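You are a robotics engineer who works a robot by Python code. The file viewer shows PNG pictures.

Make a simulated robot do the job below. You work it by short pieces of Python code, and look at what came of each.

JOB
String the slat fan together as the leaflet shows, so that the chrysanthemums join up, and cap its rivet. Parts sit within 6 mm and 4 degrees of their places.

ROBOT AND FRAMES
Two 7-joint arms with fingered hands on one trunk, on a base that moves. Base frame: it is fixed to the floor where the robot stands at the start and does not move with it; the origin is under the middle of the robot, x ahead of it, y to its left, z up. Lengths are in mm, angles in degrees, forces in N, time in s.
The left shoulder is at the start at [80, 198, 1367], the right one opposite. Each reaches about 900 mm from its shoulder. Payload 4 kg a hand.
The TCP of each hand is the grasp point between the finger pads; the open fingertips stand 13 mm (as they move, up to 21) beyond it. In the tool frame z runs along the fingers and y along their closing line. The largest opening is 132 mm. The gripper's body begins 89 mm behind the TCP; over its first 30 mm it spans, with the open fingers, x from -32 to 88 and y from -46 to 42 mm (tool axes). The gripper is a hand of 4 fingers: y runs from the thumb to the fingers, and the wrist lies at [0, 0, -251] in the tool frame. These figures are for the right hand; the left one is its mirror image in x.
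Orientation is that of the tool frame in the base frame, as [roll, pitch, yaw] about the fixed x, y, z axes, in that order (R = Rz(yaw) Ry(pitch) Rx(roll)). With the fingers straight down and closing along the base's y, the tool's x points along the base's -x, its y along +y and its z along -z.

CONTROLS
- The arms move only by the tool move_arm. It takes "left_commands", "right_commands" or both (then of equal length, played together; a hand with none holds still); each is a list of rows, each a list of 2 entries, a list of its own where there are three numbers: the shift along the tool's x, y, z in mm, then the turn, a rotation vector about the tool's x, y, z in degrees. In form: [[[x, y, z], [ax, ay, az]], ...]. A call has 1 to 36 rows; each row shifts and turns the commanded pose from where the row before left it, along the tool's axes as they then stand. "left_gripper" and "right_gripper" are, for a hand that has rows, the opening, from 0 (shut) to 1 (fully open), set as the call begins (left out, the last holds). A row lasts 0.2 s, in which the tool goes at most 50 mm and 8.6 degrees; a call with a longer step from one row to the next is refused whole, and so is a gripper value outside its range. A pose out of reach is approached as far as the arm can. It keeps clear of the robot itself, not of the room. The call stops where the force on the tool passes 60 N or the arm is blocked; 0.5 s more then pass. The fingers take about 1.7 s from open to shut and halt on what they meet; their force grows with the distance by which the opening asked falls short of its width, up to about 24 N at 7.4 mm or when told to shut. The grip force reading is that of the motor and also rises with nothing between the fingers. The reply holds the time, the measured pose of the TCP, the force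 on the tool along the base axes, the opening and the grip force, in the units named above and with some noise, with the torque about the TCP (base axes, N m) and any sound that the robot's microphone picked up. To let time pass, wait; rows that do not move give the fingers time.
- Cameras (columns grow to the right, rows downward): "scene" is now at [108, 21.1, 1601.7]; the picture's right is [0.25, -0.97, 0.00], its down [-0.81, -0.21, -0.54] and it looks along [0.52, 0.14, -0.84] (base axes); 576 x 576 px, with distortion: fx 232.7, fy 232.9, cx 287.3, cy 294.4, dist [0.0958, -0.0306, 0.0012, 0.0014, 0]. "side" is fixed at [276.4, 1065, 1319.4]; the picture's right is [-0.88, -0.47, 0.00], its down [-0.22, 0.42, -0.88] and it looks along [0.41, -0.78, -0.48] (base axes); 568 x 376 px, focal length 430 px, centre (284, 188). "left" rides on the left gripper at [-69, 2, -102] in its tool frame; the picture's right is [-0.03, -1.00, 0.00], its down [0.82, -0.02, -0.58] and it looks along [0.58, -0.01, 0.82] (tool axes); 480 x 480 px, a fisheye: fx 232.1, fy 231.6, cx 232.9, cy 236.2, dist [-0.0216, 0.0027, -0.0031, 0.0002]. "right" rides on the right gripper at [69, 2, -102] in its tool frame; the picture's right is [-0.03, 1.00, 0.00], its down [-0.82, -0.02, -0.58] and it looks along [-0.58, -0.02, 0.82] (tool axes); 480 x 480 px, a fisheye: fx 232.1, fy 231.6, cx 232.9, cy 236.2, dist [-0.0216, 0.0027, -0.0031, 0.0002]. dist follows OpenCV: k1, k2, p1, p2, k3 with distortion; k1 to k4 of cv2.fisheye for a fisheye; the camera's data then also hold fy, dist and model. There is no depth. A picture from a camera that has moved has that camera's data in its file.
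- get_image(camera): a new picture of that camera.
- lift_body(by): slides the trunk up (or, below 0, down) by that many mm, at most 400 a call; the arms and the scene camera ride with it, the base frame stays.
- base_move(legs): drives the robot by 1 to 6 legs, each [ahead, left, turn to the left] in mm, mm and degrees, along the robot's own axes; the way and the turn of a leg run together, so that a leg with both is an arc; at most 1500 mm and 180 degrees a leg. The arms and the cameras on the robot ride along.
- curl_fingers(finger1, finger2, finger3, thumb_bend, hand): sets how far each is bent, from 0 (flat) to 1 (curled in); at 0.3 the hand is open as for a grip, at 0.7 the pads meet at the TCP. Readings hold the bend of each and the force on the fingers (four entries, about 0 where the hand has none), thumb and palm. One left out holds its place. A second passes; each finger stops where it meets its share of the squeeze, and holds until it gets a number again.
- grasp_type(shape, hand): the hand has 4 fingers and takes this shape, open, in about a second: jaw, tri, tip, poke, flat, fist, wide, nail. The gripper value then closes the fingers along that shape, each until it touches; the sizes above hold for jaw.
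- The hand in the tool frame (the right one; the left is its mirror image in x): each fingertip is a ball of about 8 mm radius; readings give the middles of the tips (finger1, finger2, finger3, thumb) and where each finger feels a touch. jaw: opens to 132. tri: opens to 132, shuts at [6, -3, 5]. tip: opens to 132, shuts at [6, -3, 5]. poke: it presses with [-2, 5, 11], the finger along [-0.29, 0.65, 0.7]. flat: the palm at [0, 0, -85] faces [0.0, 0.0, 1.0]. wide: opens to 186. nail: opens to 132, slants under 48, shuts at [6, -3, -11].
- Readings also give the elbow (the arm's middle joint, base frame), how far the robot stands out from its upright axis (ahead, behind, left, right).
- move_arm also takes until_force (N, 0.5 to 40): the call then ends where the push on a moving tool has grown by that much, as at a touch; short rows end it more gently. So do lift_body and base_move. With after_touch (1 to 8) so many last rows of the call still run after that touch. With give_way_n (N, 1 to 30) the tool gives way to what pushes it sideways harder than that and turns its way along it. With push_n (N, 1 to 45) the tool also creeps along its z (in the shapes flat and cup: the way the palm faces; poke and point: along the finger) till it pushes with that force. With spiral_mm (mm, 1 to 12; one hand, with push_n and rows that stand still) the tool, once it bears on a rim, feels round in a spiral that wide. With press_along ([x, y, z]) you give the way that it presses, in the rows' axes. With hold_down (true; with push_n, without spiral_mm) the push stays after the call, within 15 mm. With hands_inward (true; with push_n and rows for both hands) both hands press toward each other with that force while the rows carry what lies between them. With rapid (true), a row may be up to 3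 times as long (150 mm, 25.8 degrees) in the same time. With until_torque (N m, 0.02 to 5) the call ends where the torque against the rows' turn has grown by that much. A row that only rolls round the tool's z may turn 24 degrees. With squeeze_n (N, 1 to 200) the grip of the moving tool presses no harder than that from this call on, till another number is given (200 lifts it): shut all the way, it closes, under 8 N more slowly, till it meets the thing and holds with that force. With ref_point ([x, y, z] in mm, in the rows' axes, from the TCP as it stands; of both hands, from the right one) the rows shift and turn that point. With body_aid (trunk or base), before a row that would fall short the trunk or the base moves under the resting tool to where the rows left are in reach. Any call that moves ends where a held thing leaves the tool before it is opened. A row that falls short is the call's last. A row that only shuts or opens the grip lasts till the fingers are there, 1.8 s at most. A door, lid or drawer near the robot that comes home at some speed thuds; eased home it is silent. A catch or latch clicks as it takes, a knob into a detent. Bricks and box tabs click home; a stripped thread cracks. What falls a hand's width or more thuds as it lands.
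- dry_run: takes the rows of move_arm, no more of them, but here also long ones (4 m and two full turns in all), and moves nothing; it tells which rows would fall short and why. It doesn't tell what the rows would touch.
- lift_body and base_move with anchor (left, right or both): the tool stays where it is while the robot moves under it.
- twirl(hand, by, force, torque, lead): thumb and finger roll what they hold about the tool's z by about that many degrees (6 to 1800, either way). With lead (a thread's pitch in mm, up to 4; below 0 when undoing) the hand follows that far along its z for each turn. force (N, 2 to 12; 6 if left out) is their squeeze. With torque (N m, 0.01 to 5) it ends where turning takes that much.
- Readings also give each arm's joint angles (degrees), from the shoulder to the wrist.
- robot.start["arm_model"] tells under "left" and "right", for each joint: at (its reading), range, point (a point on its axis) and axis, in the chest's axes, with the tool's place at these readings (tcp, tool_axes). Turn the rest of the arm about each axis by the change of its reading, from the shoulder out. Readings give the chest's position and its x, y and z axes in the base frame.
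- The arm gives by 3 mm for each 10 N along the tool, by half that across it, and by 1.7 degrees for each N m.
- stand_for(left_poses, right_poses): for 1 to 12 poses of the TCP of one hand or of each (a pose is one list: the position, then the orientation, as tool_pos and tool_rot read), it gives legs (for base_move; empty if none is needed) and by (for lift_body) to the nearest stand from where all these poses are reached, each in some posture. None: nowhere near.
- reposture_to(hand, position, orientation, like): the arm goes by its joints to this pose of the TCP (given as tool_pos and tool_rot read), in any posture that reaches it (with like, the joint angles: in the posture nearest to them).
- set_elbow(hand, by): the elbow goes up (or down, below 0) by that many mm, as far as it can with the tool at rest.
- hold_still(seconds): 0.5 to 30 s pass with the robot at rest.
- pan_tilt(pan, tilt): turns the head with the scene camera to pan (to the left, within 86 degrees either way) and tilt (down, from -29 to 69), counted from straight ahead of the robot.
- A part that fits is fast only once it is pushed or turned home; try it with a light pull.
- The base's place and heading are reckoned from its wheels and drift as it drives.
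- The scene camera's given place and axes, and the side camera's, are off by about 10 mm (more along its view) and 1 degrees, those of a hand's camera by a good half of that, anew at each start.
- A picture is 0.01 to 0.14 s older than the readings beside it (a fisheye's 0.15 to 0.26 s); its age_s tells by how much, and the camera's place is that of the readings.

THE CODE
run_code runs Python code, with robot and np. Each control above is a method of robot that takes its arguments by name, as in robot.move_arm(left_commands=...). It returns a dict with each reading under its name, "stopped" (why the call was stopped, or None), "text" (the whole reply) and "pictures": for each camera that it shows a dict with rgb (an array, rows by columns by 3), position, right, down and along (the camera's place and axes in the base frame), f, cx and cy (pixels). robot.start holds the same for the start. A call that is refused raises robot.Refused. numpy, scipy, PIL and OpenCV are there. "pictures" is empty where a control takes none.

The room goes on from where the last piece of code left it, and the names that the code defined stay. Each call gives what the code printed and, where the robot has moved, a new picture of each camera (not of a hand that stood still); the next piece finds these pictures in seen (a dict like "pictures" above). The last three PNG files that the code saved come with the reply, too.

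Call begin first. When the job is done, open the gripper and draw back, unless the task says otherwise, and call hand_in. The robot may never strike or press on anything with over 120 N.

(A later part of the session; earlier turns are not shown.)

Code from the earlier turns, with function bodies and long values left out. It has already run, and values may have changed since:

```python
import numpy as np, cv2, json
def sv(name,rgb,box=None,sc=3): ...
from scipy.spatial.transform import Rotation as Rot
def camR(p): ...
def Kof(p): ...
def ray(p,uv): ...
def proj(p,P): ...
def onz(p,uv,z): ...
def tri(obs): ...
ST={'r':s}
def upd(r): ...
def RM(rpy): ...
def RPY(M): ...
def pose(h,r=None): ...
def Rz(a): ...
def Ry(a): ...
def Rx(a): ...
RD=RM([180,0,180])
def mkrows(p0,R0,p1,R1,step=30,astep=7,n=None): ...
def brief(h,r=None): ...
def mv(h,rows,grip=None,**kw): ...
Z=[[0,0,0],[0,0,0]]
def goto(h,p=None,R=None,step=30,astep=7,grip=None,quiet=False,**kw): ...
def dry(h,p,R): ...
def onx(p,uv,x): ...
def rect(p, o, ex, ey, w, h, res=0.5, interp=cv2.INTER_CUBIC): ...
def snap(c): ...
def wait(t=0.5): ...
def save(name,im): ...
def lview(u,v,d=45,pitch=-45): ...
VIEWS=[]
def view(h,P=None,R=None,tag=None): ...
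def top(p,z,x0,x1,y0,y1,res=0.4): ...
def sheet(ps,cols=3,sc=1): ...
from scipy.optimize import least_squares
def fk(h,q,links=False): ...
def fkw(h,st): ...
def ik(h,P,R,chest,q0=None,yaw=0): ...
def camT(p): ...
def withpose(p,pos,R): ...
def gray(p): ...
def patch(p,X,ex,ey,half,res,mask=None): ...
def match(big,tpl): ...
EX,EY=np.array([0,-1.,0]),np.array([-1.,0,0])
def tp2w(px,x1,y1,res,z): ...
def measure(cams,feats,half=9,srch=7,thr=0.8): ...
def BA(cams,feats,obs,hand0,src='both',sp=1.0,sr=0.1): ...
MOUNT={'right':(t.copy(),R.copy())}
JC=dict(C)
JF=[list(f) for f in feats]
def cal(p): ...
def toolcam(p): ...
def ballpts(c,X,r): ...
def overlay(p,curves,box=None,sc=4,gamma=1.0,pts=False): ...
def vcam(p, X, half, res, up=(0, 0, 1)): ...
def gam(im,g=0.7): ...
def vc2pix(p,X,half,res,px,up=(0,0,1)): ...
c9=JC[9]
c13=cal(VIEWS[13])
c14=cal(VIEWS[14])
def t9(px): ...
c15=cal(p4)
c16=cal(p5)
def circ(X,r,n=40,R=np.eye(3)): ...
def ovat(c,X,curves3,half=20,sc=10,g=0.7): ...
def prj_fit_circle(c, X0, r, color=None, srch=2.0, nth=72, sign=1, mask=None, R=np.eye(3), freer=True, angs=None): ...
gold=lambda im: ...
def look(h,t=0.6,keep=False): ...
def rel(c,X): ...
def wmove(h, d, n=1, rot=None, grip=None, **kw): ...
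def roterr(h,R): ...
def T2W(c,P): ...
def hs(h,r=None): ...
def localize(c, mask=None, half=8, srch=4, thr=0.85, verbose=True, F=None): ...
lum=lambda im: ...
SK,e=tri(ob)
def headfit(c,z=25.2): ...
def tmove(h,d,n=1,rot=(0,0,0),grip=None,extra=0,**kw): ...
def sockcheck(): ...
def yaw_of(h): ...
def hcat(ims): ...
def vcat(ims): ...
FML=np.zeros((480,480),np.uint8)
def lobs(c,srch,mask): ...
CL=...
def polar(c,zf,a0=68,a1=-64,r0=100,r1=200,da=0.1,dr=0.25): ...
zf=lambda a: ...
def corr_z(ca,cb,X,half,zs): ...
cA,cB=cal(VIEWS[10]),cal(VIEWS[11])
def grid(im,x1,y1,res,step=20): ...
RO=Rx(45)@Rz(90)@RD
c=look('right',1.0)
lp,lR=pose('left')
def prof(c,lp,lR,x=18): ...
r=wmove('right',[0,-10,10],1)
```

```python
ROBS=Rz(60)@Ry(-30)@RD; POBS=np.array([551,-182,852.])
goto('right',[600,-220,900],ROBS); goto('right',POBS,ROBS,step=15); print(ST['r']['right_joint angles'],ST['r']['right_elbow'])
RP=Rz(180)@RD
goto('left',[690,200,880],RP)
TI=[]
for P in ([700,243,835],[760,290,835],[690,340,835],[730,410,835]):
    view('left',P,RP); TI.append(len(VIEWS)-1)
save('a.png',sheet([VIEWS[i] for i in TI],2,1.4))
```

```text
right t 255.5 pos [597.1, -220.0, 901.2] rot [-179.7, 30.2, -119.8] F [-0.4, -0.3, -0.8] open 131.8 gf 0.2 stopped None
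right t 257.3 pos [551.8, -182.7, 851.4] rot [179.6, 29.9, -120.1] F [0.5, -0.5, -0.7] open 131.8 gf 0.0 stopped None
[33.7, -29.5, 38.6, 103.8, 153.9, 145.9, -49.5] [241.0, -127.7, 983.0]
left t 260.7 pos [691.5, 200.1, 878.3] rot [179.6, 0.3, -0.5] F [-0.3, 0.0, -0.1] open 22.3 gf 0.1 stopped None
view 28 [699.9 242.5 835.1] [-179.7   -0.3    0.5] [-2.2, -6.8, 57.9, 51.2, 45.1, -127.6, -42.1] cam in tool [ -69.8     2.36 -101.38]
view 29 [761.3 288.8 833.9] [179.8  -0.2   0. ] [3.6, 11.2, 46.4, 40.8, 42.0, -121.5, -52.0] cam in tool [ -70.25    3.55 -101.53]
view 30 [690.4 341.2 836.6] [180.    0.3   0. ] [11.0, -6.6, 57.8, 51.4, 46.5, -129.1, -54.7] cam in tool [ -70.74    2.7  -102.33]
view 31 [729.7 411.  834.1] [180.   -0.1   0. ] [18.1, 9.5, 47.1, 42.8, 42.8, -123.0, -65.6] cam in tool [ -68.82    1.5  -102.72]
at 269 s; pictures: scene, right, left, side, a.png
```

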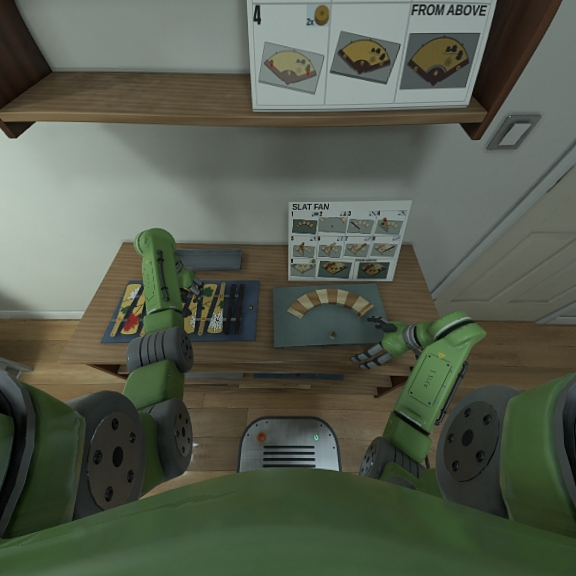

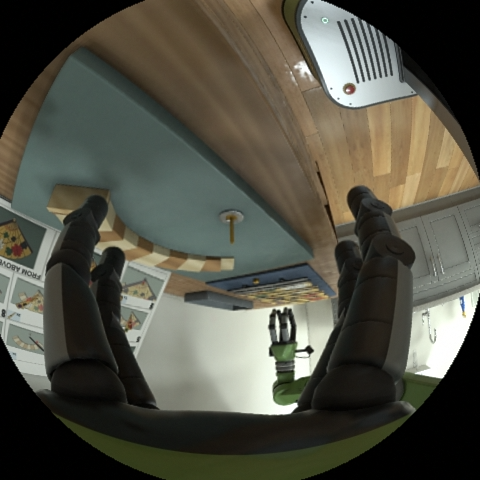

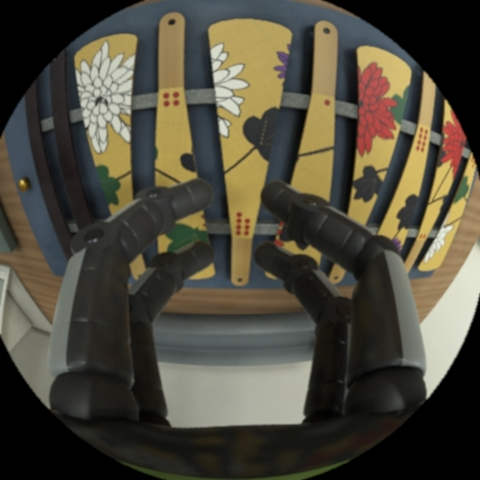

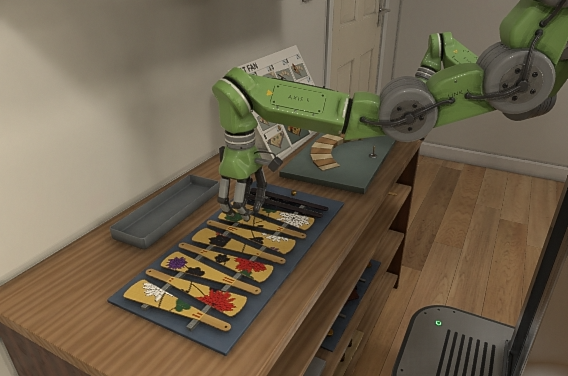

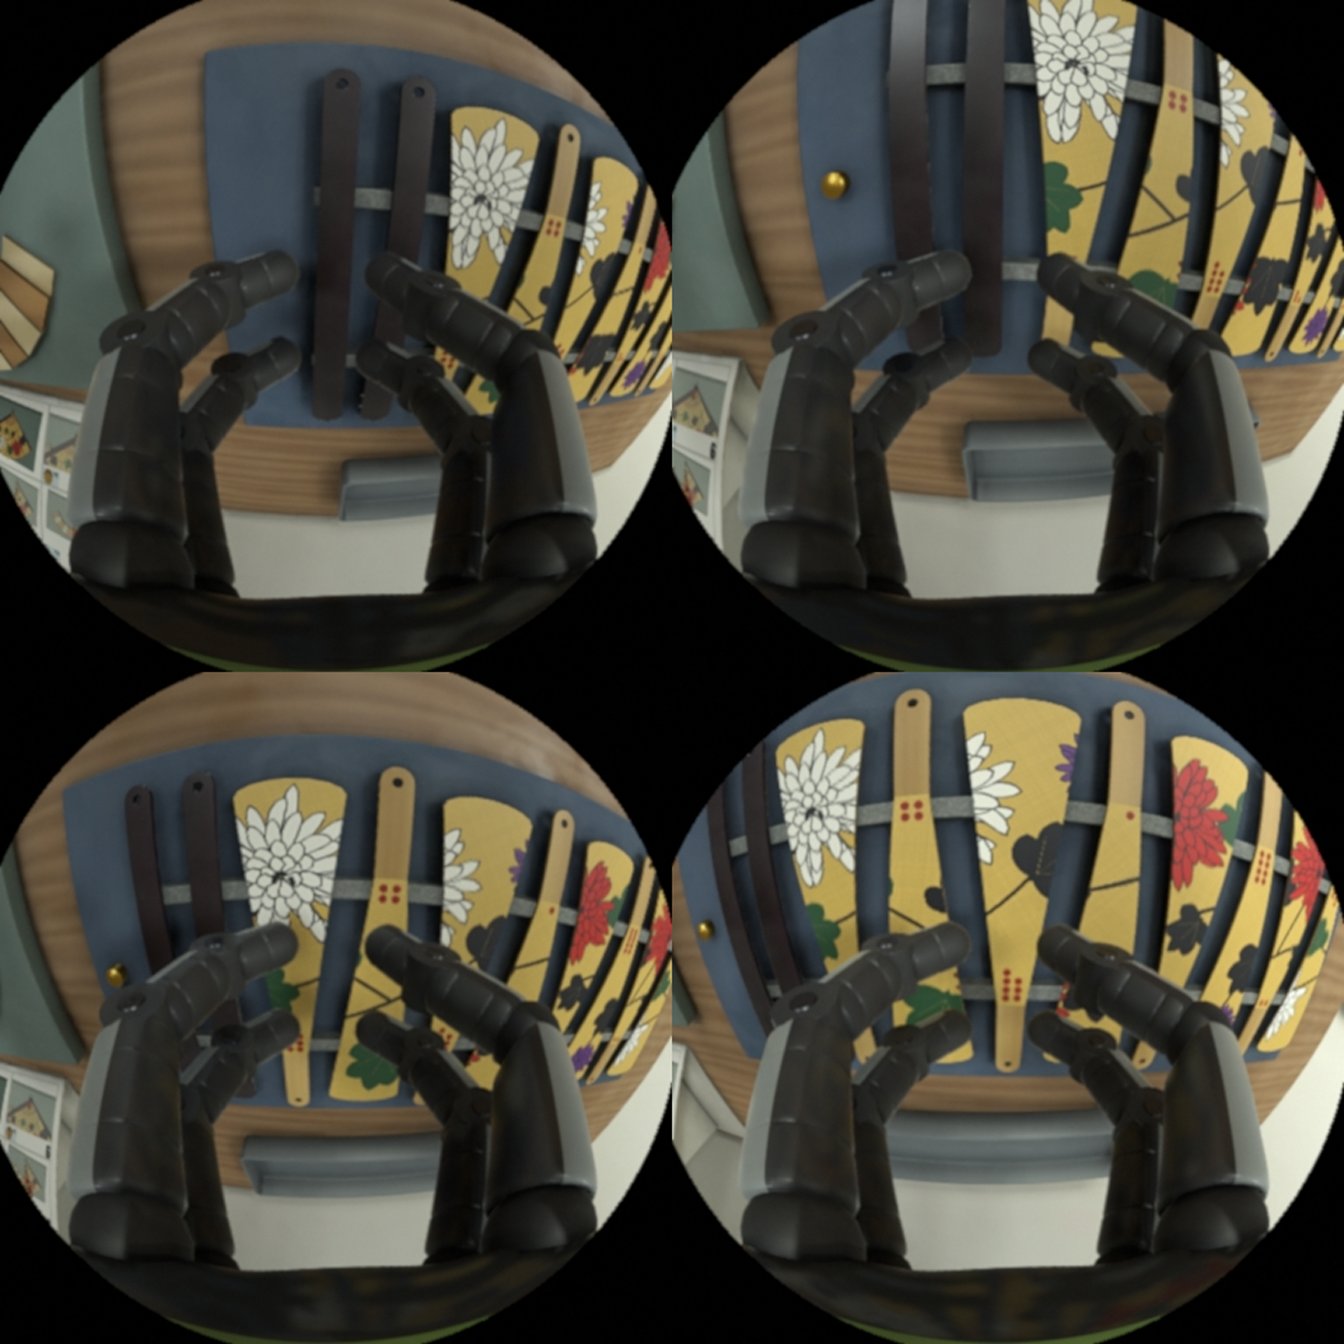

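```python
FML2=np.zeros((480,480),np.uint8); cv2.circle(FML2,(233,236),240,1,-1)
cv2.fillPoly(FML2,[np.array([(60,225),(135,178),(200,170),(228,185),(228,270),(150,330),(175,418),(298,418),(300,325),(245,275),(245,180),(275,172),(330,192),(410,235),(432,400),(479,400),(479,479),(0,479),(0,385),(42,380)])],0)
TV={i:cal(VIEWS[i]) for i in [10,11]+TI}; MK={i:(FML if i<20 else FML2) for i in TV}
TF=[]
for ref,(y0,y1) in ((11,(290,480)),(10,(480,700))):
    im=top(TV[ref],780,595,835,y0,y1,1.0); cc=cv2.goodFeaturesToTrack(cv2.cvtColor(im,cv2.COLOR_RGB2GRAY),70,0.04,12)[:,0]
    for u,v in cc:
        X=np.array([835-v,y1-u,780.]); pt=patch(TV[ref],X,EX,EY,6,0.5,FML)
        if pt is not None and ((pt[...,2]>pt[...,0]+10).mean()<0.12): TF.append([X,ref])
print(len(TF))
def tray_ba(TV,TF):
    ob=[]
    for k,(X,ref) in enumerate(TF):
        tpl=patch(TV[ref],X,EX,EY,6,0.5)
        for i,c in TV.items():
            if patch(c,X,EX,EY,6,0.5,MK[i]) is None: continue
            if np.degrees(np.arccos((c['position'][2]-780)/np.linalg.norm(c['position']-X)))>48: continue
            big=patch(c,X,EX,EY,10,0.5)
            if big is None: continue
            d,sc=match(big,tpl)
            if d is not None and sc>0.93: ob.append((i,k,proj(c,X+0.5*(d[0]*EX+d[1]*EY))[0]))
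    ids=list(TV); oi=np.array([o[0] for o in ob]); ok=np.array([o[1] for o in ob]); ou=np.array([o[2] for o in ob]); t,R=MOUNT['left']
    def unp(x):
        C={}
        for n,i in enumerate(ids):
            d=x[1+6*n:7+6*n]; v=VIEWS[i]; tR=Rot.from_rotvec(d[3:],degrees=True).as_matrix()@v['tR']; tp=v['tp']+d[:3]; C[i]=withpose(v,tp+tR@t,tR@R); C[i]['tp']=tp; C[i]['tR']=tR
        X=np.array([f[0] for f in TF]); X[:,:2]+=x[1+6*len(ids):].reshape(-1,2); X[:,2]+=x[0]; return C,X
    def f(x):
        C,X=unp(x); res=np.zeros_like(ou)
        for i in ids:
            m=oi==i
            if m.any(): res[m]=proj(C[i],X[ok[m]])-ou[m]
        d=x[1:1+6*len(ids)].reshape(-1,6); return np.r_[res.ravel()/0.25,d[:,:3].ravel()/0.7,d[:,3:].ravel()/0.08,x[1+6*len(ids):]/20]
    o=least_squares(f,np.zeros(1+6*len(ids)+2*len(TF)),loss='soft_l1',f_scale=2,max_nfev=20); C,X=unp(o.x)
    print(len(ob),np.bincount(oi)[ids],'z',X[0,2],'+-',np.sqrt(np.linalg.inv(o.jac.T@o.jac)[0,0]),np.median(np.abs(o.fun[:2*len(ob)]))*0.25); print(o.x[1:1+6*len(ids)].reshape(-1,6))
    return C,[[X[k],TF[k][1]] for k in range(len(TF))]
for it in range(2): TV,TF=tray_ba(TV,TF)
ZS=TF[0][0][2]
save('a.png',hcat([grid(gam(top(TV[28],ZS+1,590,830,220,300,0.2)),830,300,0.2),grid(gam(top(TV[11],ZS,590,830,230,410,0.2)),830,410,0.2)]))
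```

```text
109
249 [78 70 15 20 24 42] z 780.8157165789157 +- 0.5106942616600411 0.05796805087577184
[[-1.1  -0.    0.34  0.02 -0.02  0.04]
 [ 0.25  0.13 -0.37  0.05 -0.05  0.01]
 [ 0.56 -0.31 -0.07  0.02 -0.01 -0.05]
 [-0.18 -0.16  0.15  0.01 -0.01  0.03]
 [-0.24 -0.18 -0.38 -0.03  0.   -0.04]
 [ 0.58  0.53  0.32  0.    0.03 -0.05]]
code46:18: RuntimeWarning: invalid value encountered in arccos
  if np.degrees(np.arccos((c['position'][2]-780)/np.linalg.norm(c['position']-X)))>48: continue
252 [78 71 16 19 25 43] z 780.8170781496397 +- 0.5111088769548409 0.05910952982168283
[[-1.12 -0.01  0.36  0.03 -0.02  0.05]
 [ 0.25  0.12 -0.38  0.06 -0.05  0.02]
 [ 0.55 -0.3  -0.06  0.02 -0.01 -0.05]
 [-0.17 -0.15  0.17  0.   -0.01  0.03]
 [-0.25 -0.17 -0.4  -0.03  0.   -0.04]
 [ 0.58  0.53  0.3   0.    0.03 -0.05]]
at 269 s; pictures: a.png
```

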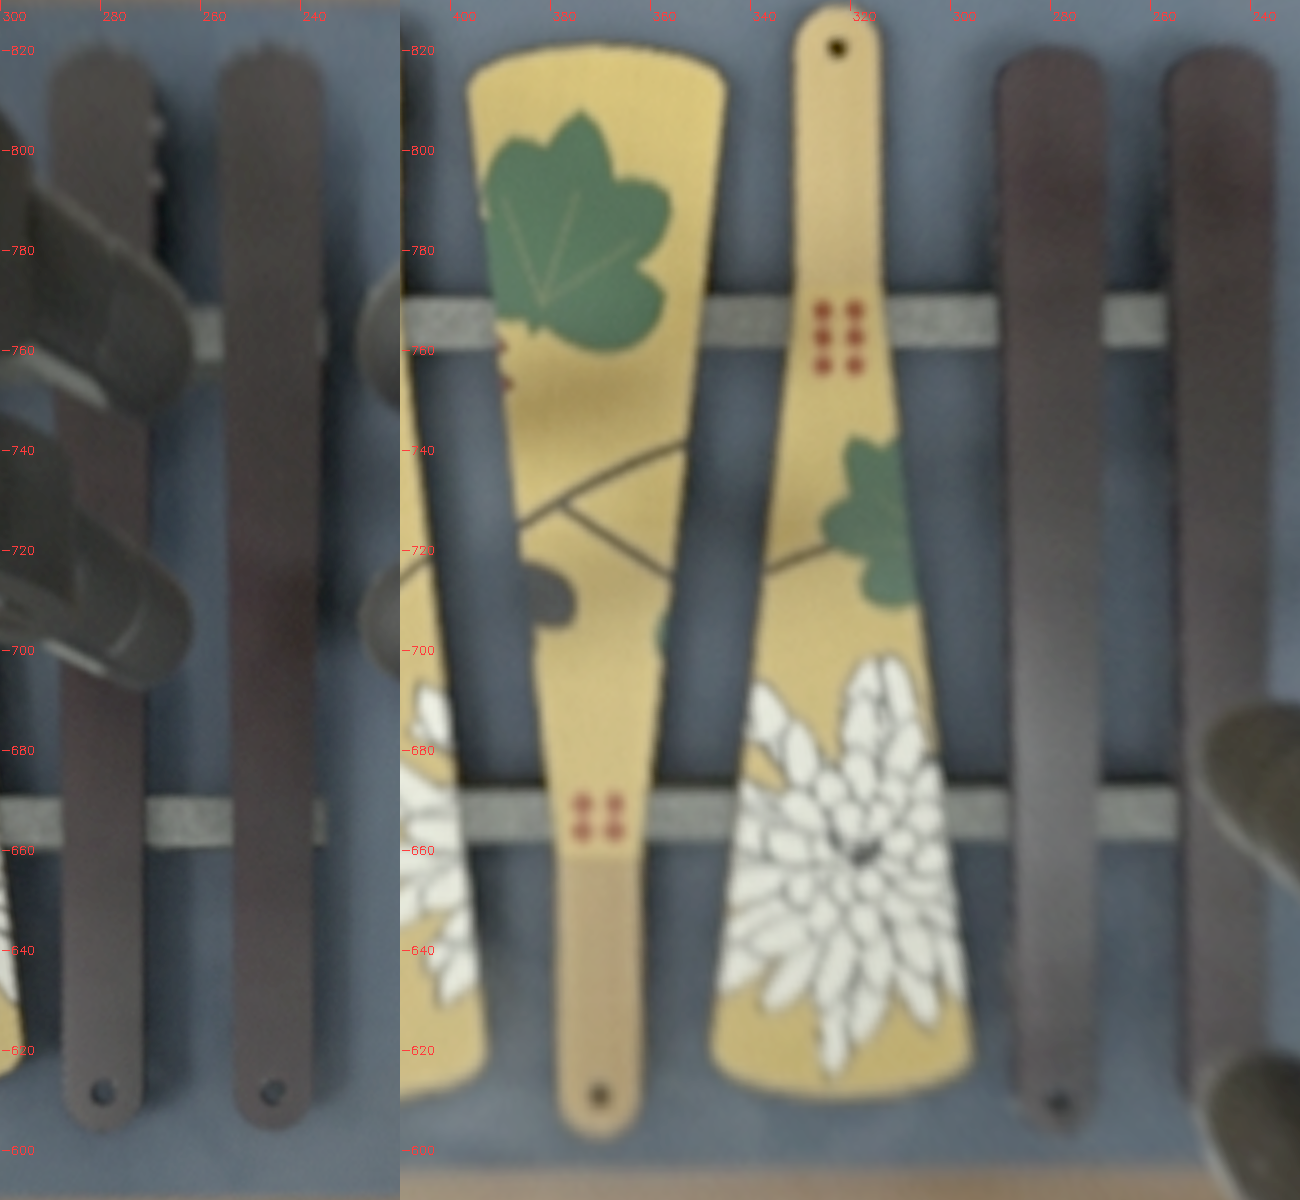

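```python
def loc_tray(c,mask=FML2,sel=None,srch=4,verbose=True):
    c0=c; t,R=MOUNT['left']
    for it in range(2):
        XS=[];US=[]
        for X,ref in TF:
            if sel is not None and not sel(X): continue
            if np.linalg.norm((X-c['position'])[:2])>1.3*(c['position'][2]-X[2]): continue
            if patch(c,X,EX,EY,6,0.5,mask) is None: continue
            tpl=patch(TV[ref],X,EX,EY,6,0.5); big=patch(c,X,EX,EY,6+srch,0.5)
            if big is None: continue
            d,sc=match(big,tpl)
            if d is not None and sc>0.9: XS.append(X);US.append(proj(c,X+0.5*(d[0]*EX+d[1]*EY))[0])
        if len(XS)<4: print('loc fail',len(XS)); return c0
        XS=np.array(XS);US=np.array(US)
        def mk(x):
            tR=Rot.from_rotvec(x[3:],degrees=True).as_matrix()@c0['tR']; tp=c0['tp']+x[:3]
            q=withpose(c0,tp+tR@t,tR@R); q['tp']=tp; q['tR']=tR; return q
        o=least_squares(lambda x:np.r_[(proj(mk(x),XS)-US).ravel()/0.25,x[:3]/2,x[3:]/0.08],np.zeros(6),loss='cauchy',f_scale=1.5); c=mk(o.x)
    if verbose: print('loc n',len(XS),'d',o.x,'med',round(np.median(np.abs(o.fun[:-6]))*0.25,2))
    return c
goto('left',[702,322.5,815],RP,grip=4/132); wait(0.6); goto('left',[702,322.5,800],RP,step=5)
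c=look('left',0.8); cl=loc_tray(c); print(cl['tp'])
r=tmove('left',[0,0,12],24,until_force=1.5); print(r['stopped']); c=look('left',1.0); hs('left'); cl=loc_tray(c); print(cl['tp'],c['st']['left_fingertips'])
```

```text
left t 270.1 pos [700.4, 320.7, 815.4] rot [-179.9, -0.2, -0.1] F [0.1, 0.2, -0.5] open 4.5 gf 0.1 stopped None
left t 271.8 pos [702.1, 322.6, 800.7] rot [-180.0, -0.1, 0.0] F [1.0, 0.3, 0.6] open 3.5 gf 0.2 stopped None
loc n 21 d [ 0.    0.11 -0.25  0.   -0.01  0.09] med 0.16
[702.1  322.61 800.85]
stopped in row 17 (left hand): the force on the tool changed by as much as was asked; the commanded pose now lies on the row's line, as far along as the tool got
left pos [702.4, 321.7, 792.6] rot [-180.0, -0.1, -0.1] F [-0.04, 0.1, 0.44] open 3.9 ff [0.1, 0.0, 0.0, 0.1, 0.0, 0.1] stop None
loc n 19 d [ 0.28  0.73 -0.01 -0.01 -0.    0.08] med 0.15
[702.68 322.43 792.59] [[-17.8, 9.0, 4.5], [18.0, 10.2, 4.9], [17.9, -9.4, 5.1], [-18.1, -10.3, 5.2]]
at 278 s; pictures: scene, left, side
```

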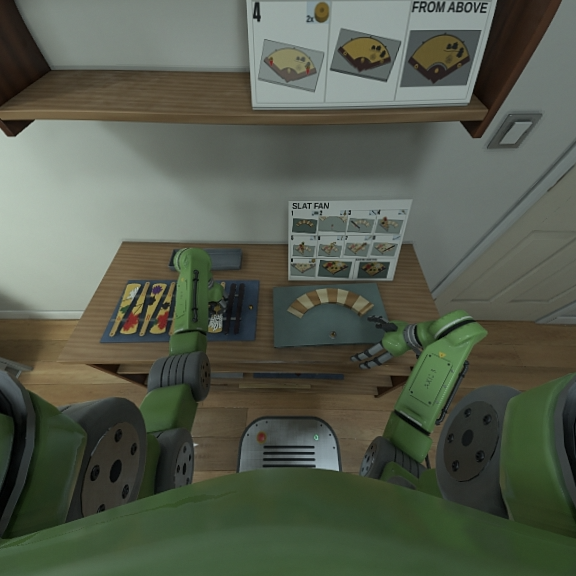

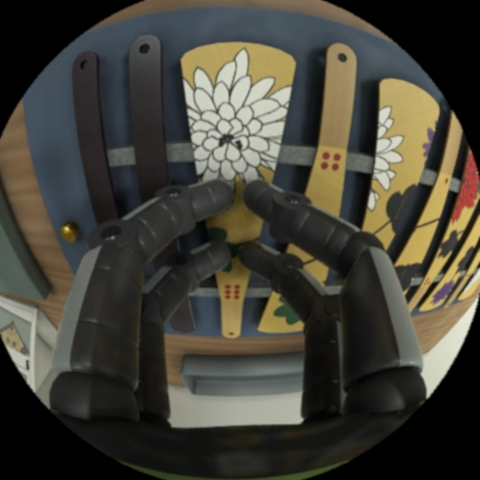

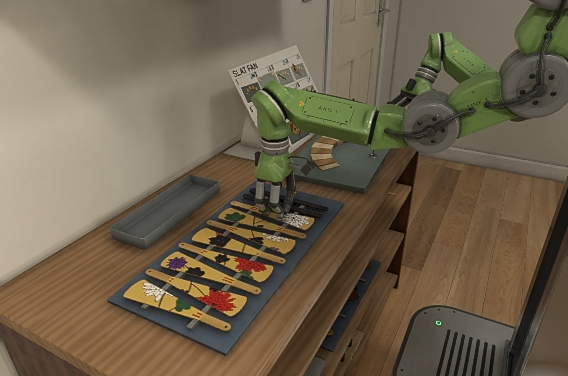

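```python
for i in range(5):
    tmove('left',[0,0,0.6],1); c=look('left',1.0); hs('left'); cl=loc_tray(c,verbose=False); print('   cam z',cl['tp'][2])
    if c['st']['left_mean force'][2]>4: break
tmove('left',[0,0,-20],3); hs('left')
```

```text
left pos [702.4, 321.7, 792.6] rot [-180.0, -0.1, -0.1] F [0.04, 0.01, -0.1] open 3.9 ff [0.0, 0.0, 0.1, 0.1, 0.1, 0.0] stop None
   cam z 792.6437094382695
left pos [702.3, 321.8, 792.3] rot [-180.0, -0.1, -0.1] F [0.05, 0.1, 0.95] open 5.0 ff [0.0, 0.0, 0.6, 0.1, 0.3, 0.0] stop None
    left_touch: [-, -, [17.5, -9.3, 13.3], -]
   cam z 792.319350671137
left pos [702.3, 321.7, 792.1] rot [-180.0, -0.1, -0.1] F [0.05, 0.2, 0.96] open 5.0 ff [0.1, 0.0, 0.4, 0.1, 0.2, 0.0] stop None
    left_touch: [-, -, [16.2, -9.2, 13.7], -]
   cam z 792.2022107418557
left pos [702.2, 321.6, 792.0] rot [-180.0, -0.1, -0.1] F [0.53, 0.26, 1.52] open 4.7 ff [0.0, 0.3, 0.4, 0.0, 1.0, 0.0] stop None
    left_touch: [-, [17.5, 9.4, 13.9], [17.0, -8.2, 13.9], [-18.9, -12.3, 14.2]]
   cam z 792.0916654596081
left pos [702.3, 322.1, 792.0] rot [-179.9, -0.1, -0.1] F [-0.17, 0.67, 5.1] open 4.0 ff [0.0, 0.4, 1.8, 0.0, 3.0, 0.0] stop None
    left_touch: [-, [17.5, 8.3, 14.7], [18.7, -8.9, 13.9], [-19.1, -11.1, 13.4]]
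   cam z 792.0409616371625
left pos [702.8, 322.7, 810.4] rot [-180.0, -0.2, -0.1] F [0.0, -0.6, 0.3] open 5.4 ff [0.0, 0.0, 0.0, 0.0, 0.0, 0.0] stop None
at 285 s; pictures: scene, left, side
```

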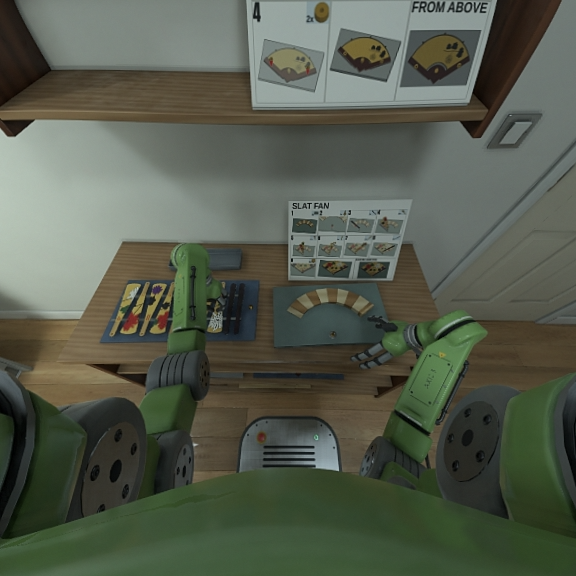

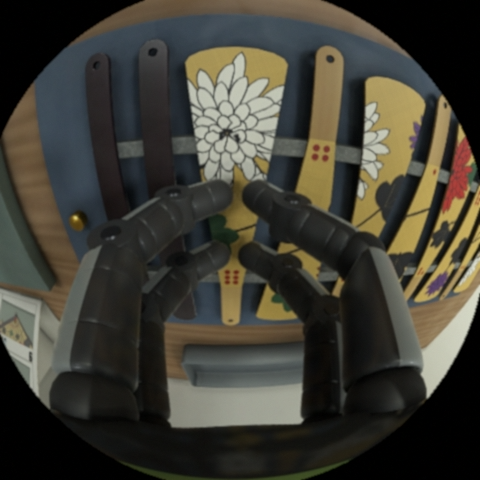

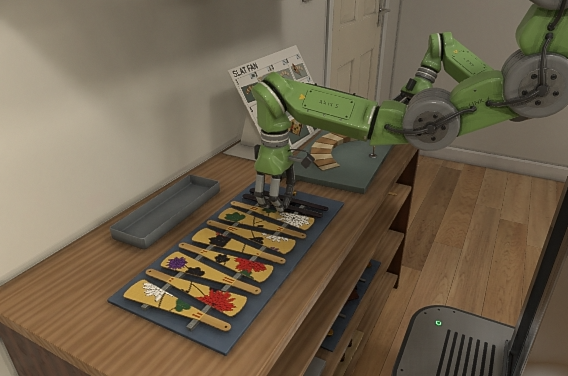

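```python
DZ=np.array([0,0,2.4])
for h in MOUNT: MOUNT[h]=(MOUNT[h][0]+DZ,MOUNT[h][1])
for f_ in JF: f_[0]=f_[0]-DZ
for f_ in TF: f_[0]=f_[0]-DZ
for D_ in (JC,TV,CL):
    for i in D_: D_[i]['position']=D_[i]['position']-DZ
SK=SK-DZ; ZS=ZS-2.4; print(SK,ZS,MOUNT['left'][0],MOUNT['right'][0])
rb=lambda im:im[...,0]-im[...,2]
def edges(c,P,N,img,srch,sign=1,sig=0.35):
    d=np.arange(-srch,srch+1e-6,0.1); Q=P[:,None,:]+N[:,None,:]*d[None,:,None]
    uv=proj(c,Q.reshape(-1,3)).reshape(len(P),-1,2).astype(np.float32)
    pr=cv2.remap(img,uv[...,0],uv[...,1],cv2.INTER_CUBIC)
    g=-sign*np.gradient(cv2.GaussianBlur(pr,(0,0),sigmaX=sig*10,sigmaY=0.01),axis=1)*10
    j=g.argmax(1); jj=np.clip(j,1,len(d)-2); i=np.arange(len(P)); den=g[i,jj-1]-2*g[i,jj]+g[i,jj+1]
    off=d[jj]+0.1*np.clip(0.5*(g[i,jj-1]-g[i,jj+1])/np.where(den==0,-1,den),-1,1)
    return off,g.max(1)*((j>0)&(j<len(d)-1))
def widths(c,H,yaw,rs,w0,z):
    ax=Rz(yaw)[:,0]; lat=Rz(yaw)[:,1]; img=rb(c['rgb'].astype(np.float32)); out=[]
    for sg in (1,-1):
        P=np.array([H[0],H[1],z])+rs[:,None]*ax+sg*w0[:,None]*lat; o,g=edges(c,P,np.tile(sg*lat,(len(rs),1)),img,2.5); out.append(w0+o)
    return out
rs=np.arange(5,205,10.)
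a,b=widths(TV[11],[611,370.3],0,rs,np.maximum(8.4,8.4+(rs-48)*0.113),ZS); print(np.c_[rs,(a+b)/2,(a-b)/2].T)
a,b=widths(TV[11],[820.4,421],180,rs,np.maximum(8.4,8.4+(rs-48)*0.113),ZS); print(np.c_[rs,(a+b)/2,(a-b)/2].T)
a,b=widths(TV[28],[611.7,245.7],0,rs,8+rs*0.01,ZS+1); print(np.c_[rs,(a+b)/2,(a-b)/2].T)
for ce,H in ((TV[31],[611,370.3,ZS]),(TV[30],[611,370.3,ZS])): print(prj_fit_circle(ce,H,2.2,lum,1.5,sign=-1))
```

```text
[600.96 -92.78 783.33] 778.4170781496397 [-64.21   3.08 -94.59] [ 68.98   5.44 -98.15]
[[  5.    15.    25.    35.    45.    55.    65.    75.    85.    95.   105.   115.   125.   135.   145.   155.   165.   175.   185.   195.  ]
 [  8.45   8.69   8.95   8.45   8.56   9.04  10.27  11.43  12.6   12.57  15.31  15.83  17.18  18.24  19.4   20.52  21.37  23.05  24.17  25.13]
 [  0.    -0.02  -0.08   0.01   0.02   0.09   0.12   0.09   0.16   0.29   0.25   0.23  -0.02   0.1    0.22   0.26  -0.07   0.53   0.52   0.54]]
[[  5.    15.    25.    35.    45.    55.    65.    75.    85.    95.   105.   115.   125.   135.   145.   155.   165.   175.   185.   195.  ]
 [  8.45   8.38   8.37   8.42   8.45   9.1   10.37  11.49  12.67  13.65  14.92  15.93  17.09  18.33  19.55  20.63  21.72  20.89  24.01  25.08]
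 [  1.67   1.74   1.72   1.74   1.71   1.73   1.7    1.67   1.7    1.72   1.8    1.77   1.8    1.9    1.55   1.76   1.78  -0.03   1.75   1.69]]
[[  5.    15.    25.    35.    45.    55.    65.    75.    85.    95.   105.   115.   125.   135.   145.   155.   165.   175.   185.   195.  ]
 [  7.92   7.66   8.22   7.97   7.77   9.83   8.5    8.19   8.67   9.12   8.51   9.67  10.05   9.36   9.77   9.23  10.46   9.65  10.51  10.75]
 [ -0.3   -0.17  -0.36  -0.51  -0.37  -0.71   0.1    0.01  -0.12  -0.47   0.33  -0.54  -0.02  -0.62  -0.24  -0.04   0.08   0.19   0.58   0.48]]
(array([611.1 , 370.21, 778.42]), np.float64(2.141037659972136), 72, 0.10110603775505952)
(array([611.24, 370.19, 778.42]), np.float64(2.2321338277146547), 72, 0.10047334311414069)
at 285 s; pictures: none, as the robot has not moved
```

```python
def hw(kind,r):
    r=np.asarray(r,float)
    return np.maximum(8.45,8.45+0.114*(r-49)) if kind=='slat' else np.interp(r,[0,50,200],[7.9,7.95,10.6])
def partR(yaw,pitch=0,roll=0): return Rz(yaw)@Ry(-pitch)@Rx(roll)   # pitch>0: blade end up
def outline(kind,x):
    R=partR(*x[3:6]); r=np.linspace(0,203,30); th=np.linspace(90,270,15); r0=float(hw(kind,0))
    Q=np.r_[np.c_[r[::-1],hw(kind,r[::-1]),0*r],np.c_[r0*np.cos(np.radians(th)),r0*np.sin(np.radians(th)),0*th],np.c_[r,-hw(kind,r),0*r],[[210,0,0]]]
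    return [x[:3]+Q@R.T,circ(x[:3],2.2,24,R)]
def fit_part(c,kind,x0,sig,mask=FML2,srchs=(4,2,1.2),rmax=200,hole=True,col=None,verbose=True):
    x0=np.array(x0,float); x=x0.copy(); im=c['rgb'].astype(np.float32); img=(col or rb)(im); L=lum(im)
    r=np.arange(2,rmax,4.); th=np.radians(np.arange(100,261,16)); r0=float(hw(kind,0))
    Pm=np.r_[np.c_[r,hw(kind,r),0*r],np.c_[r,-hw(kind,r),0*r],np.c_[r0*np.cos(th),r0*np.sin(th),0*th]]
    Nm=np.r_[np.tile([0,1.,0],(len(r),1)),np.tile([0,-1.,0],(len(r),1)),np.c_[np.cos(th),np.sin(th),0*th]]
    for sr in srchs:
        R=partR(*x[3:6]); P=x[:3]+Pm@R.T; N=Nm@R.T; uv=proj(c,P).round().astype(int)
        ok=(uv>2).all(1)&(uv<477).all(1); ok[ok]=mask[uv[ok,1],uv[ok,0]]>0
        o,g=edges(c,P,N,img,sr); ok&=g>max(1.0,0.3*np.median(g[ok]))
        D=ray(c,proj(c,P[ok]+N[ok]*o[ok,None])); Pk=Pm[ok]; Nk=Nm[ok]; C=c['position']
        w=105/np.linalg.norm(P[ok]-C,axis=1)
        def f(x):
            R=partR(*x[3:6]); n=R[:,2]; t=((x[:3]-C)@n)/(D@n); Q=(C+D*t[:,None]-x[:3])@R
            e=((Q-Pk)*Nk).sum(1); side=Nk[:,0]==0
            e[side]=np.abs(Q[side,1])-hw(kind,Q[side,0])
            return np.r_[e*w/0.2,(x-x0)/np.array(sig)]
        s_=least_squares(f,x,loss='cauchy',f_scale=1.5); x=s_.x
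    if verbose: print('fit',kind,x,'n',ok.sum(),'med',round(np.median(np.abs(s_.fun[:-6]))*0.2,2))
    return x
def show(c,curves,name='a.png',box=(130,10,330,350),sc=3.5,g=0.7):
    save(name,overlay(c,[proj(c,k) for k in curves],box,sc,g))
def balls(c,op=None):
    op=op or c['st']['left_opening']; op=np.broadcast_to(op,2)
    return [circ(T2W(c,[sx*18,sy*(op[(sx+1)//2]/2+8),5]),8) for sx in(-1,1) for sy in(-1,1)]
goto('left',[705,244,812],RP,grip=21/132,step=15); wait(0.5); goto('left',[705.5,244,800],RP,step=6)
c=look('left',0.8); c=loc_tray(c)
g1=fit_part(c,'guard',[611.7,245.7,ZS+1,0,0,0],[5,5,0.01,3,0.01,0.01]); g2=fit_part(c,'guard',[611.7,279.4,ZS+1,0,0,0],[5,5,0.01,3,0.01,0.01])
print(c['tp'],RPY(c['tR']),prj_fit_circle(c,g1[:3],2.2,rb,1.5,sign=-1))
show(c,outline('guard',g1)+outline('guard',g2)+balls(c),box=(130,10,370,350))
```

```text
left t 286.8 pos [704.6, 244.0, 813.4] rot [-179.8, 0.1, 0.0] F [0.1, 0.0, 0.6] open 21.6 gf 0.0 stopped None
left t 288.2 pos [706.6, 243.8, 799.0] rot [-179.9, 0.3, 0.4] F [0.6, -0.2, -0.1] open 21.6 gf 0.1 stopped None
loc n 11 d [ 0.11  0.57 -0.65 -0.01 -0.01 -0.  ] med 0.11
fit guard [611.91 245.78 779.42   0.17   0.     0.  ] n 71 med 0.13
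fit guard [611.78 279.67 779.42   0.06   0.     0.  ] n 60 med 0.22
[706.51 244.37 798.55] [-179.91    0.29    0.4 ] (array([612.21, 245.72, 779.42]), np.float64(2.1070169513764436), 72, 0.13632788765310572)
at 289 s; pictures: scene, left, side, a.png
```

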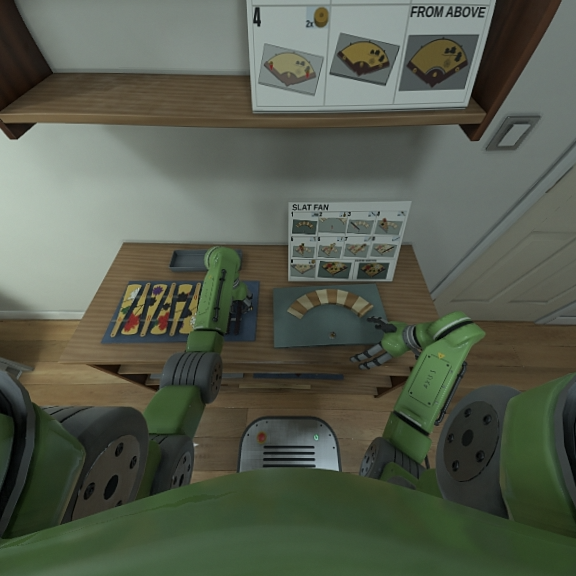

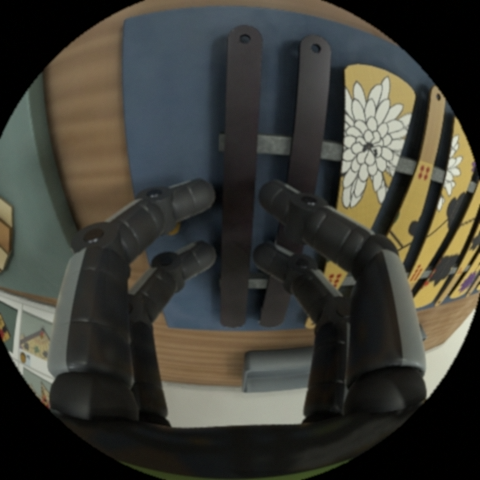

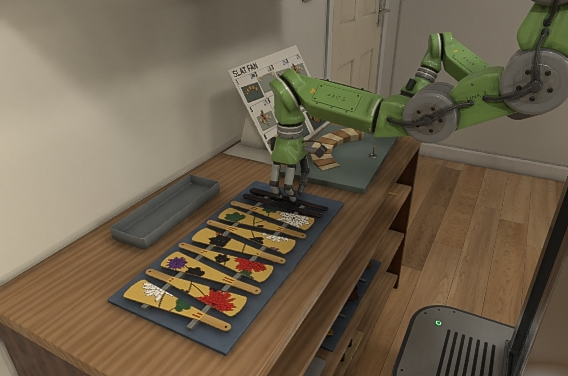

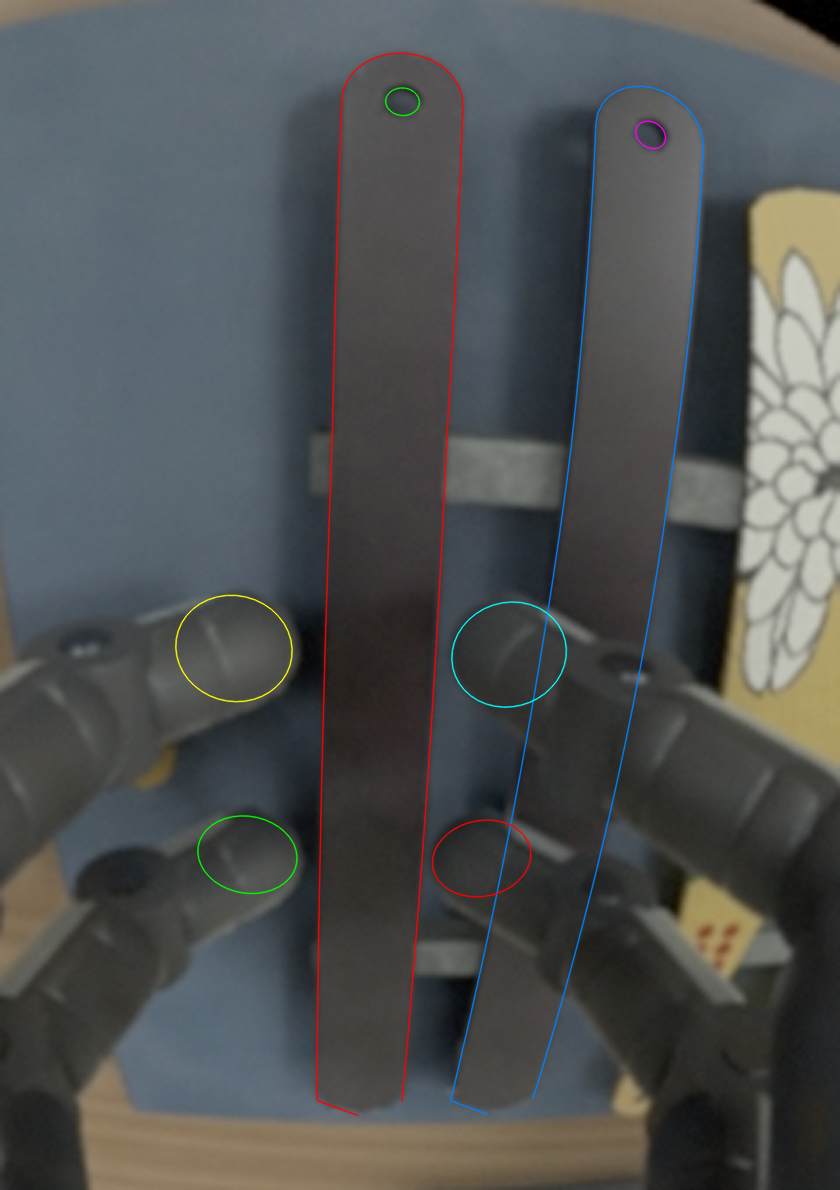

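```python
def gstat(c):
    global g1,g2
    g1=fit_part(c,'guard',g1,[5,5,0.01,3,0.01,0.01]); g2=fit_part(c,'guard',g2,[5,5,0.01,3,0.01,0.01]); print('tp',c['tp'],RPY(c['tR']))
wmove('left',[0,0,786.8-798.6],6,rot=[0,0,-0.3],until_force=3); c=loc_tray(look('left',0.8)); hs('left'); gstat(c)
wmove('left',[0,3.2,0],4,until_force=4); c=loc_tray(look('left',0.8)); hs('left'); gstat(c)
show(c,outline('guard',g1)+outline('guard',g2)+balls(c),box=(130,10,370,350))
```

```text
loc n 9 d [-0.01  0.11  0.28  0.    0.   -0.  ] med 0.07
left pos [705.5, 243.7, 786.0] rot [-179.9, 0.2, -0.1] F [-0.24, 0.11, 0.1] open 21.6 ff [0.1, 0.0, 0.2, 0.0, 0.0, 0.1] stop None
fit guard [612.05 244.95 779.42  -0.02   0.     0.  ] n 76 med 0.14
fit guard [611.75 280.55 779.42  -0.09   0.     0.  ] n 64 med 0.22
tp [705.49 243.81 786.28] [-179.9    0.2   -0.1]
loc n 10 d [ 1.36  0.18  0.14 -0.    0.    0.01] med 0.07
left pos [704.5, 246.5, 786.7] rot [-179.9, 0.2, -0.1] F [-0.07, 0.1, -0.05] open 21.6 ff [0.0, 0.0, 0.0, 0.1, 0.0, 0.2] stop None
fit guard [612.03 245.12 779.42   0.05   0.     0.  ] n 77 med 0.11
fit guard [611.94 282.06 779.42   0.44   0.     0.  ] n 64 med 0.24
tp [705.86 246.68 786.84] [-179.9     0.2    -0.09]
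at 293 s; pictures: scene, left, side, a.png
```

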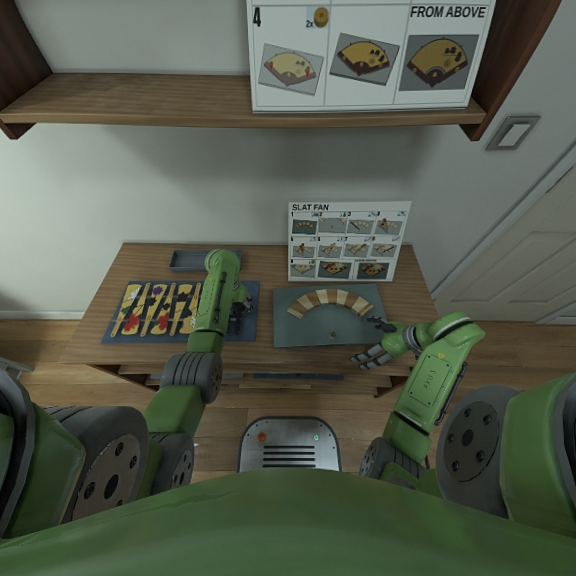

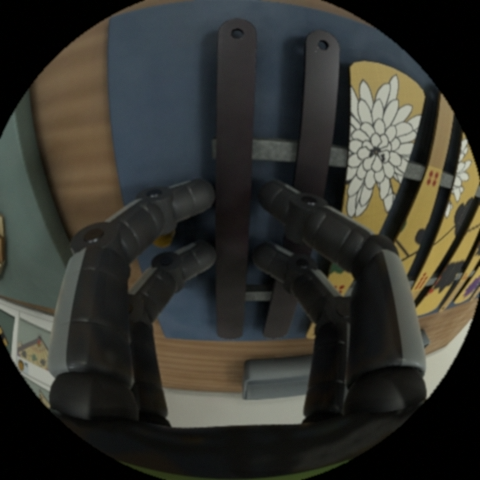

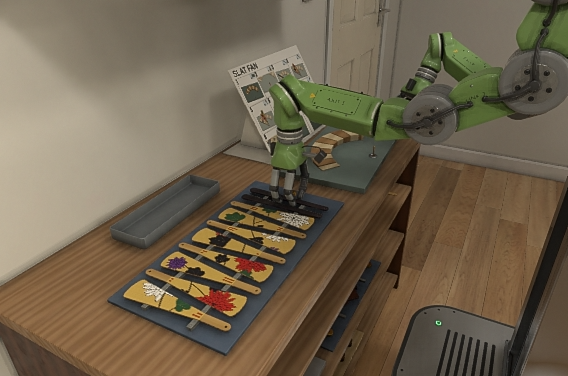

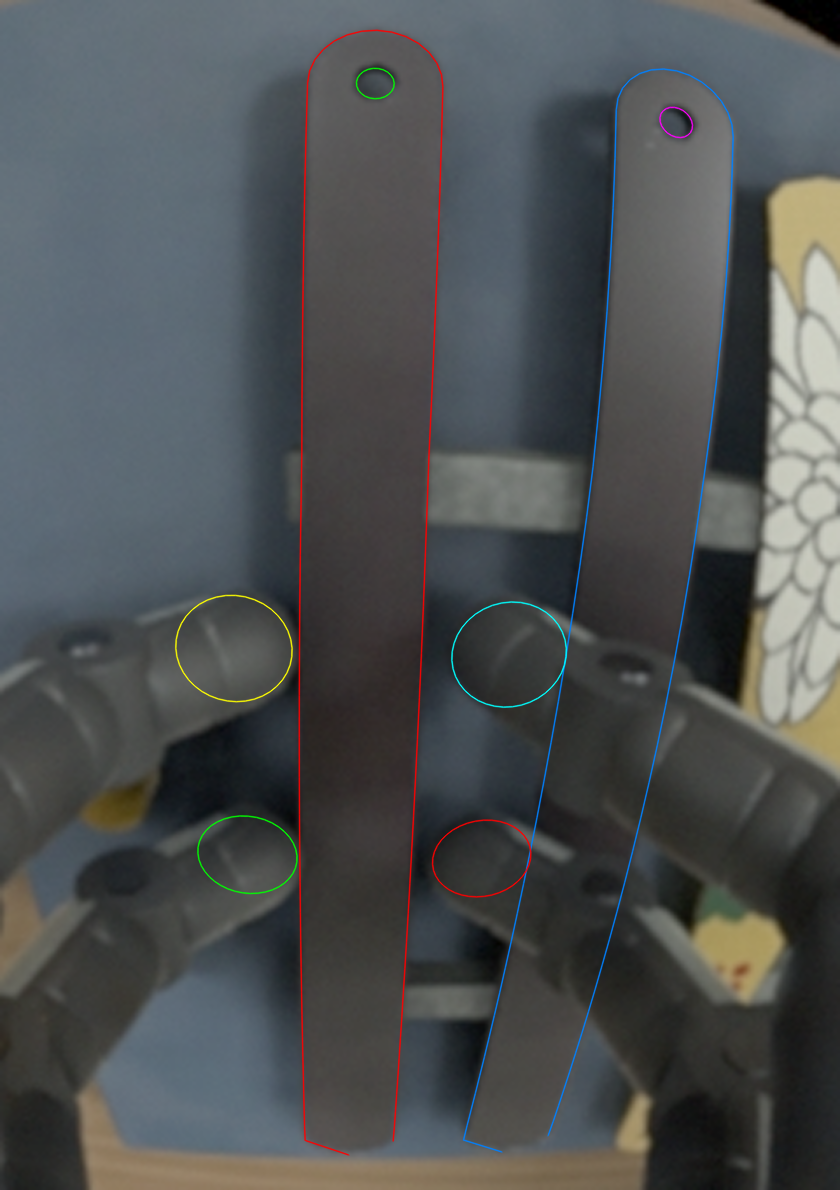

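```python
wmove('left',[0,-3.3,0],2); wmove('left',[0,0,-3.9],4,until_force=3); c=loc_tray(look('left',0.8)); hs('left'); gstat(c)
dz=782.9-c['tp'][2]
if abs(dz)>0.5: wmove('left',[0,0,dz],1); c=loc_tray(look('left',0.8)); hs('left'); gstat(c)
r=mv('left',[Z]*6,0,squeeze_n=8); c=loc_tray(look('left',0.6)); hs('left'); gstat(c); print(c['st']['left_fingertips'],c['st']['left_gripper_force'])
show(c,outline('guard',g1)+outline('guard',g2),box=(130,10,370,350))
```

```text
loc n 8 d [ 0.18  0.74  0.42  0.01  0.01 -0.01] med 0.09
left pos [706.0, 243.0, 782.1] rot [-179.9, 0.2, -0.1] F [-0.09, 0.34, 0.3] open 21.6 ff [0.0, 0.0, 0.1, 0.1, 0.1, 0.0] stop None
fit guard [612.07 245.06 779.42  -0.27   0.     0.  ] n 76 med 0.09
fit guard [611.97 283.24 779.42   0.32   0.     0.  ] n 60 med 0.24
tp [706.18 243.74 782.52] [-179.89    0.21   -0.11]
loc n 8 d [ 0.19  0.69  0.38  0.01  0.01 -0.01] med 0.08
left pos [706.0, 243.1, 782.0] rot [-179.9, 0.2, -0.1] F [-0.16, 0.02, -0.08] open 14.5 ff [6.3, 7.3, 7.1, 0.0, 6.4, 0.0] stop None
    left_touch: [[-18.4, 9.5, 5.1], [17.5, 8.8, 5.1], [18.5, -9.4, 5.7], [-17.5, -8.2, 5.1]]
fit guard [611.99 242.65 779.42   0.39   0.     0.  ] n 77 med 0.13
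fit guard [612.01 283.12 779.42   0.41   0.     0.  ] n 59 med 0.21
tp [706.19 243.79 782.38] [-179.89    0.21   -0.11]
[[-18.7, 15.2, 4.8], [18.1, 15.1, 4.9], [17.8, -14.2, 4.9], [-17.8, -14.3, 5.0]] 7.5
at 298 s; pictures: scene, left, side, a.png
```

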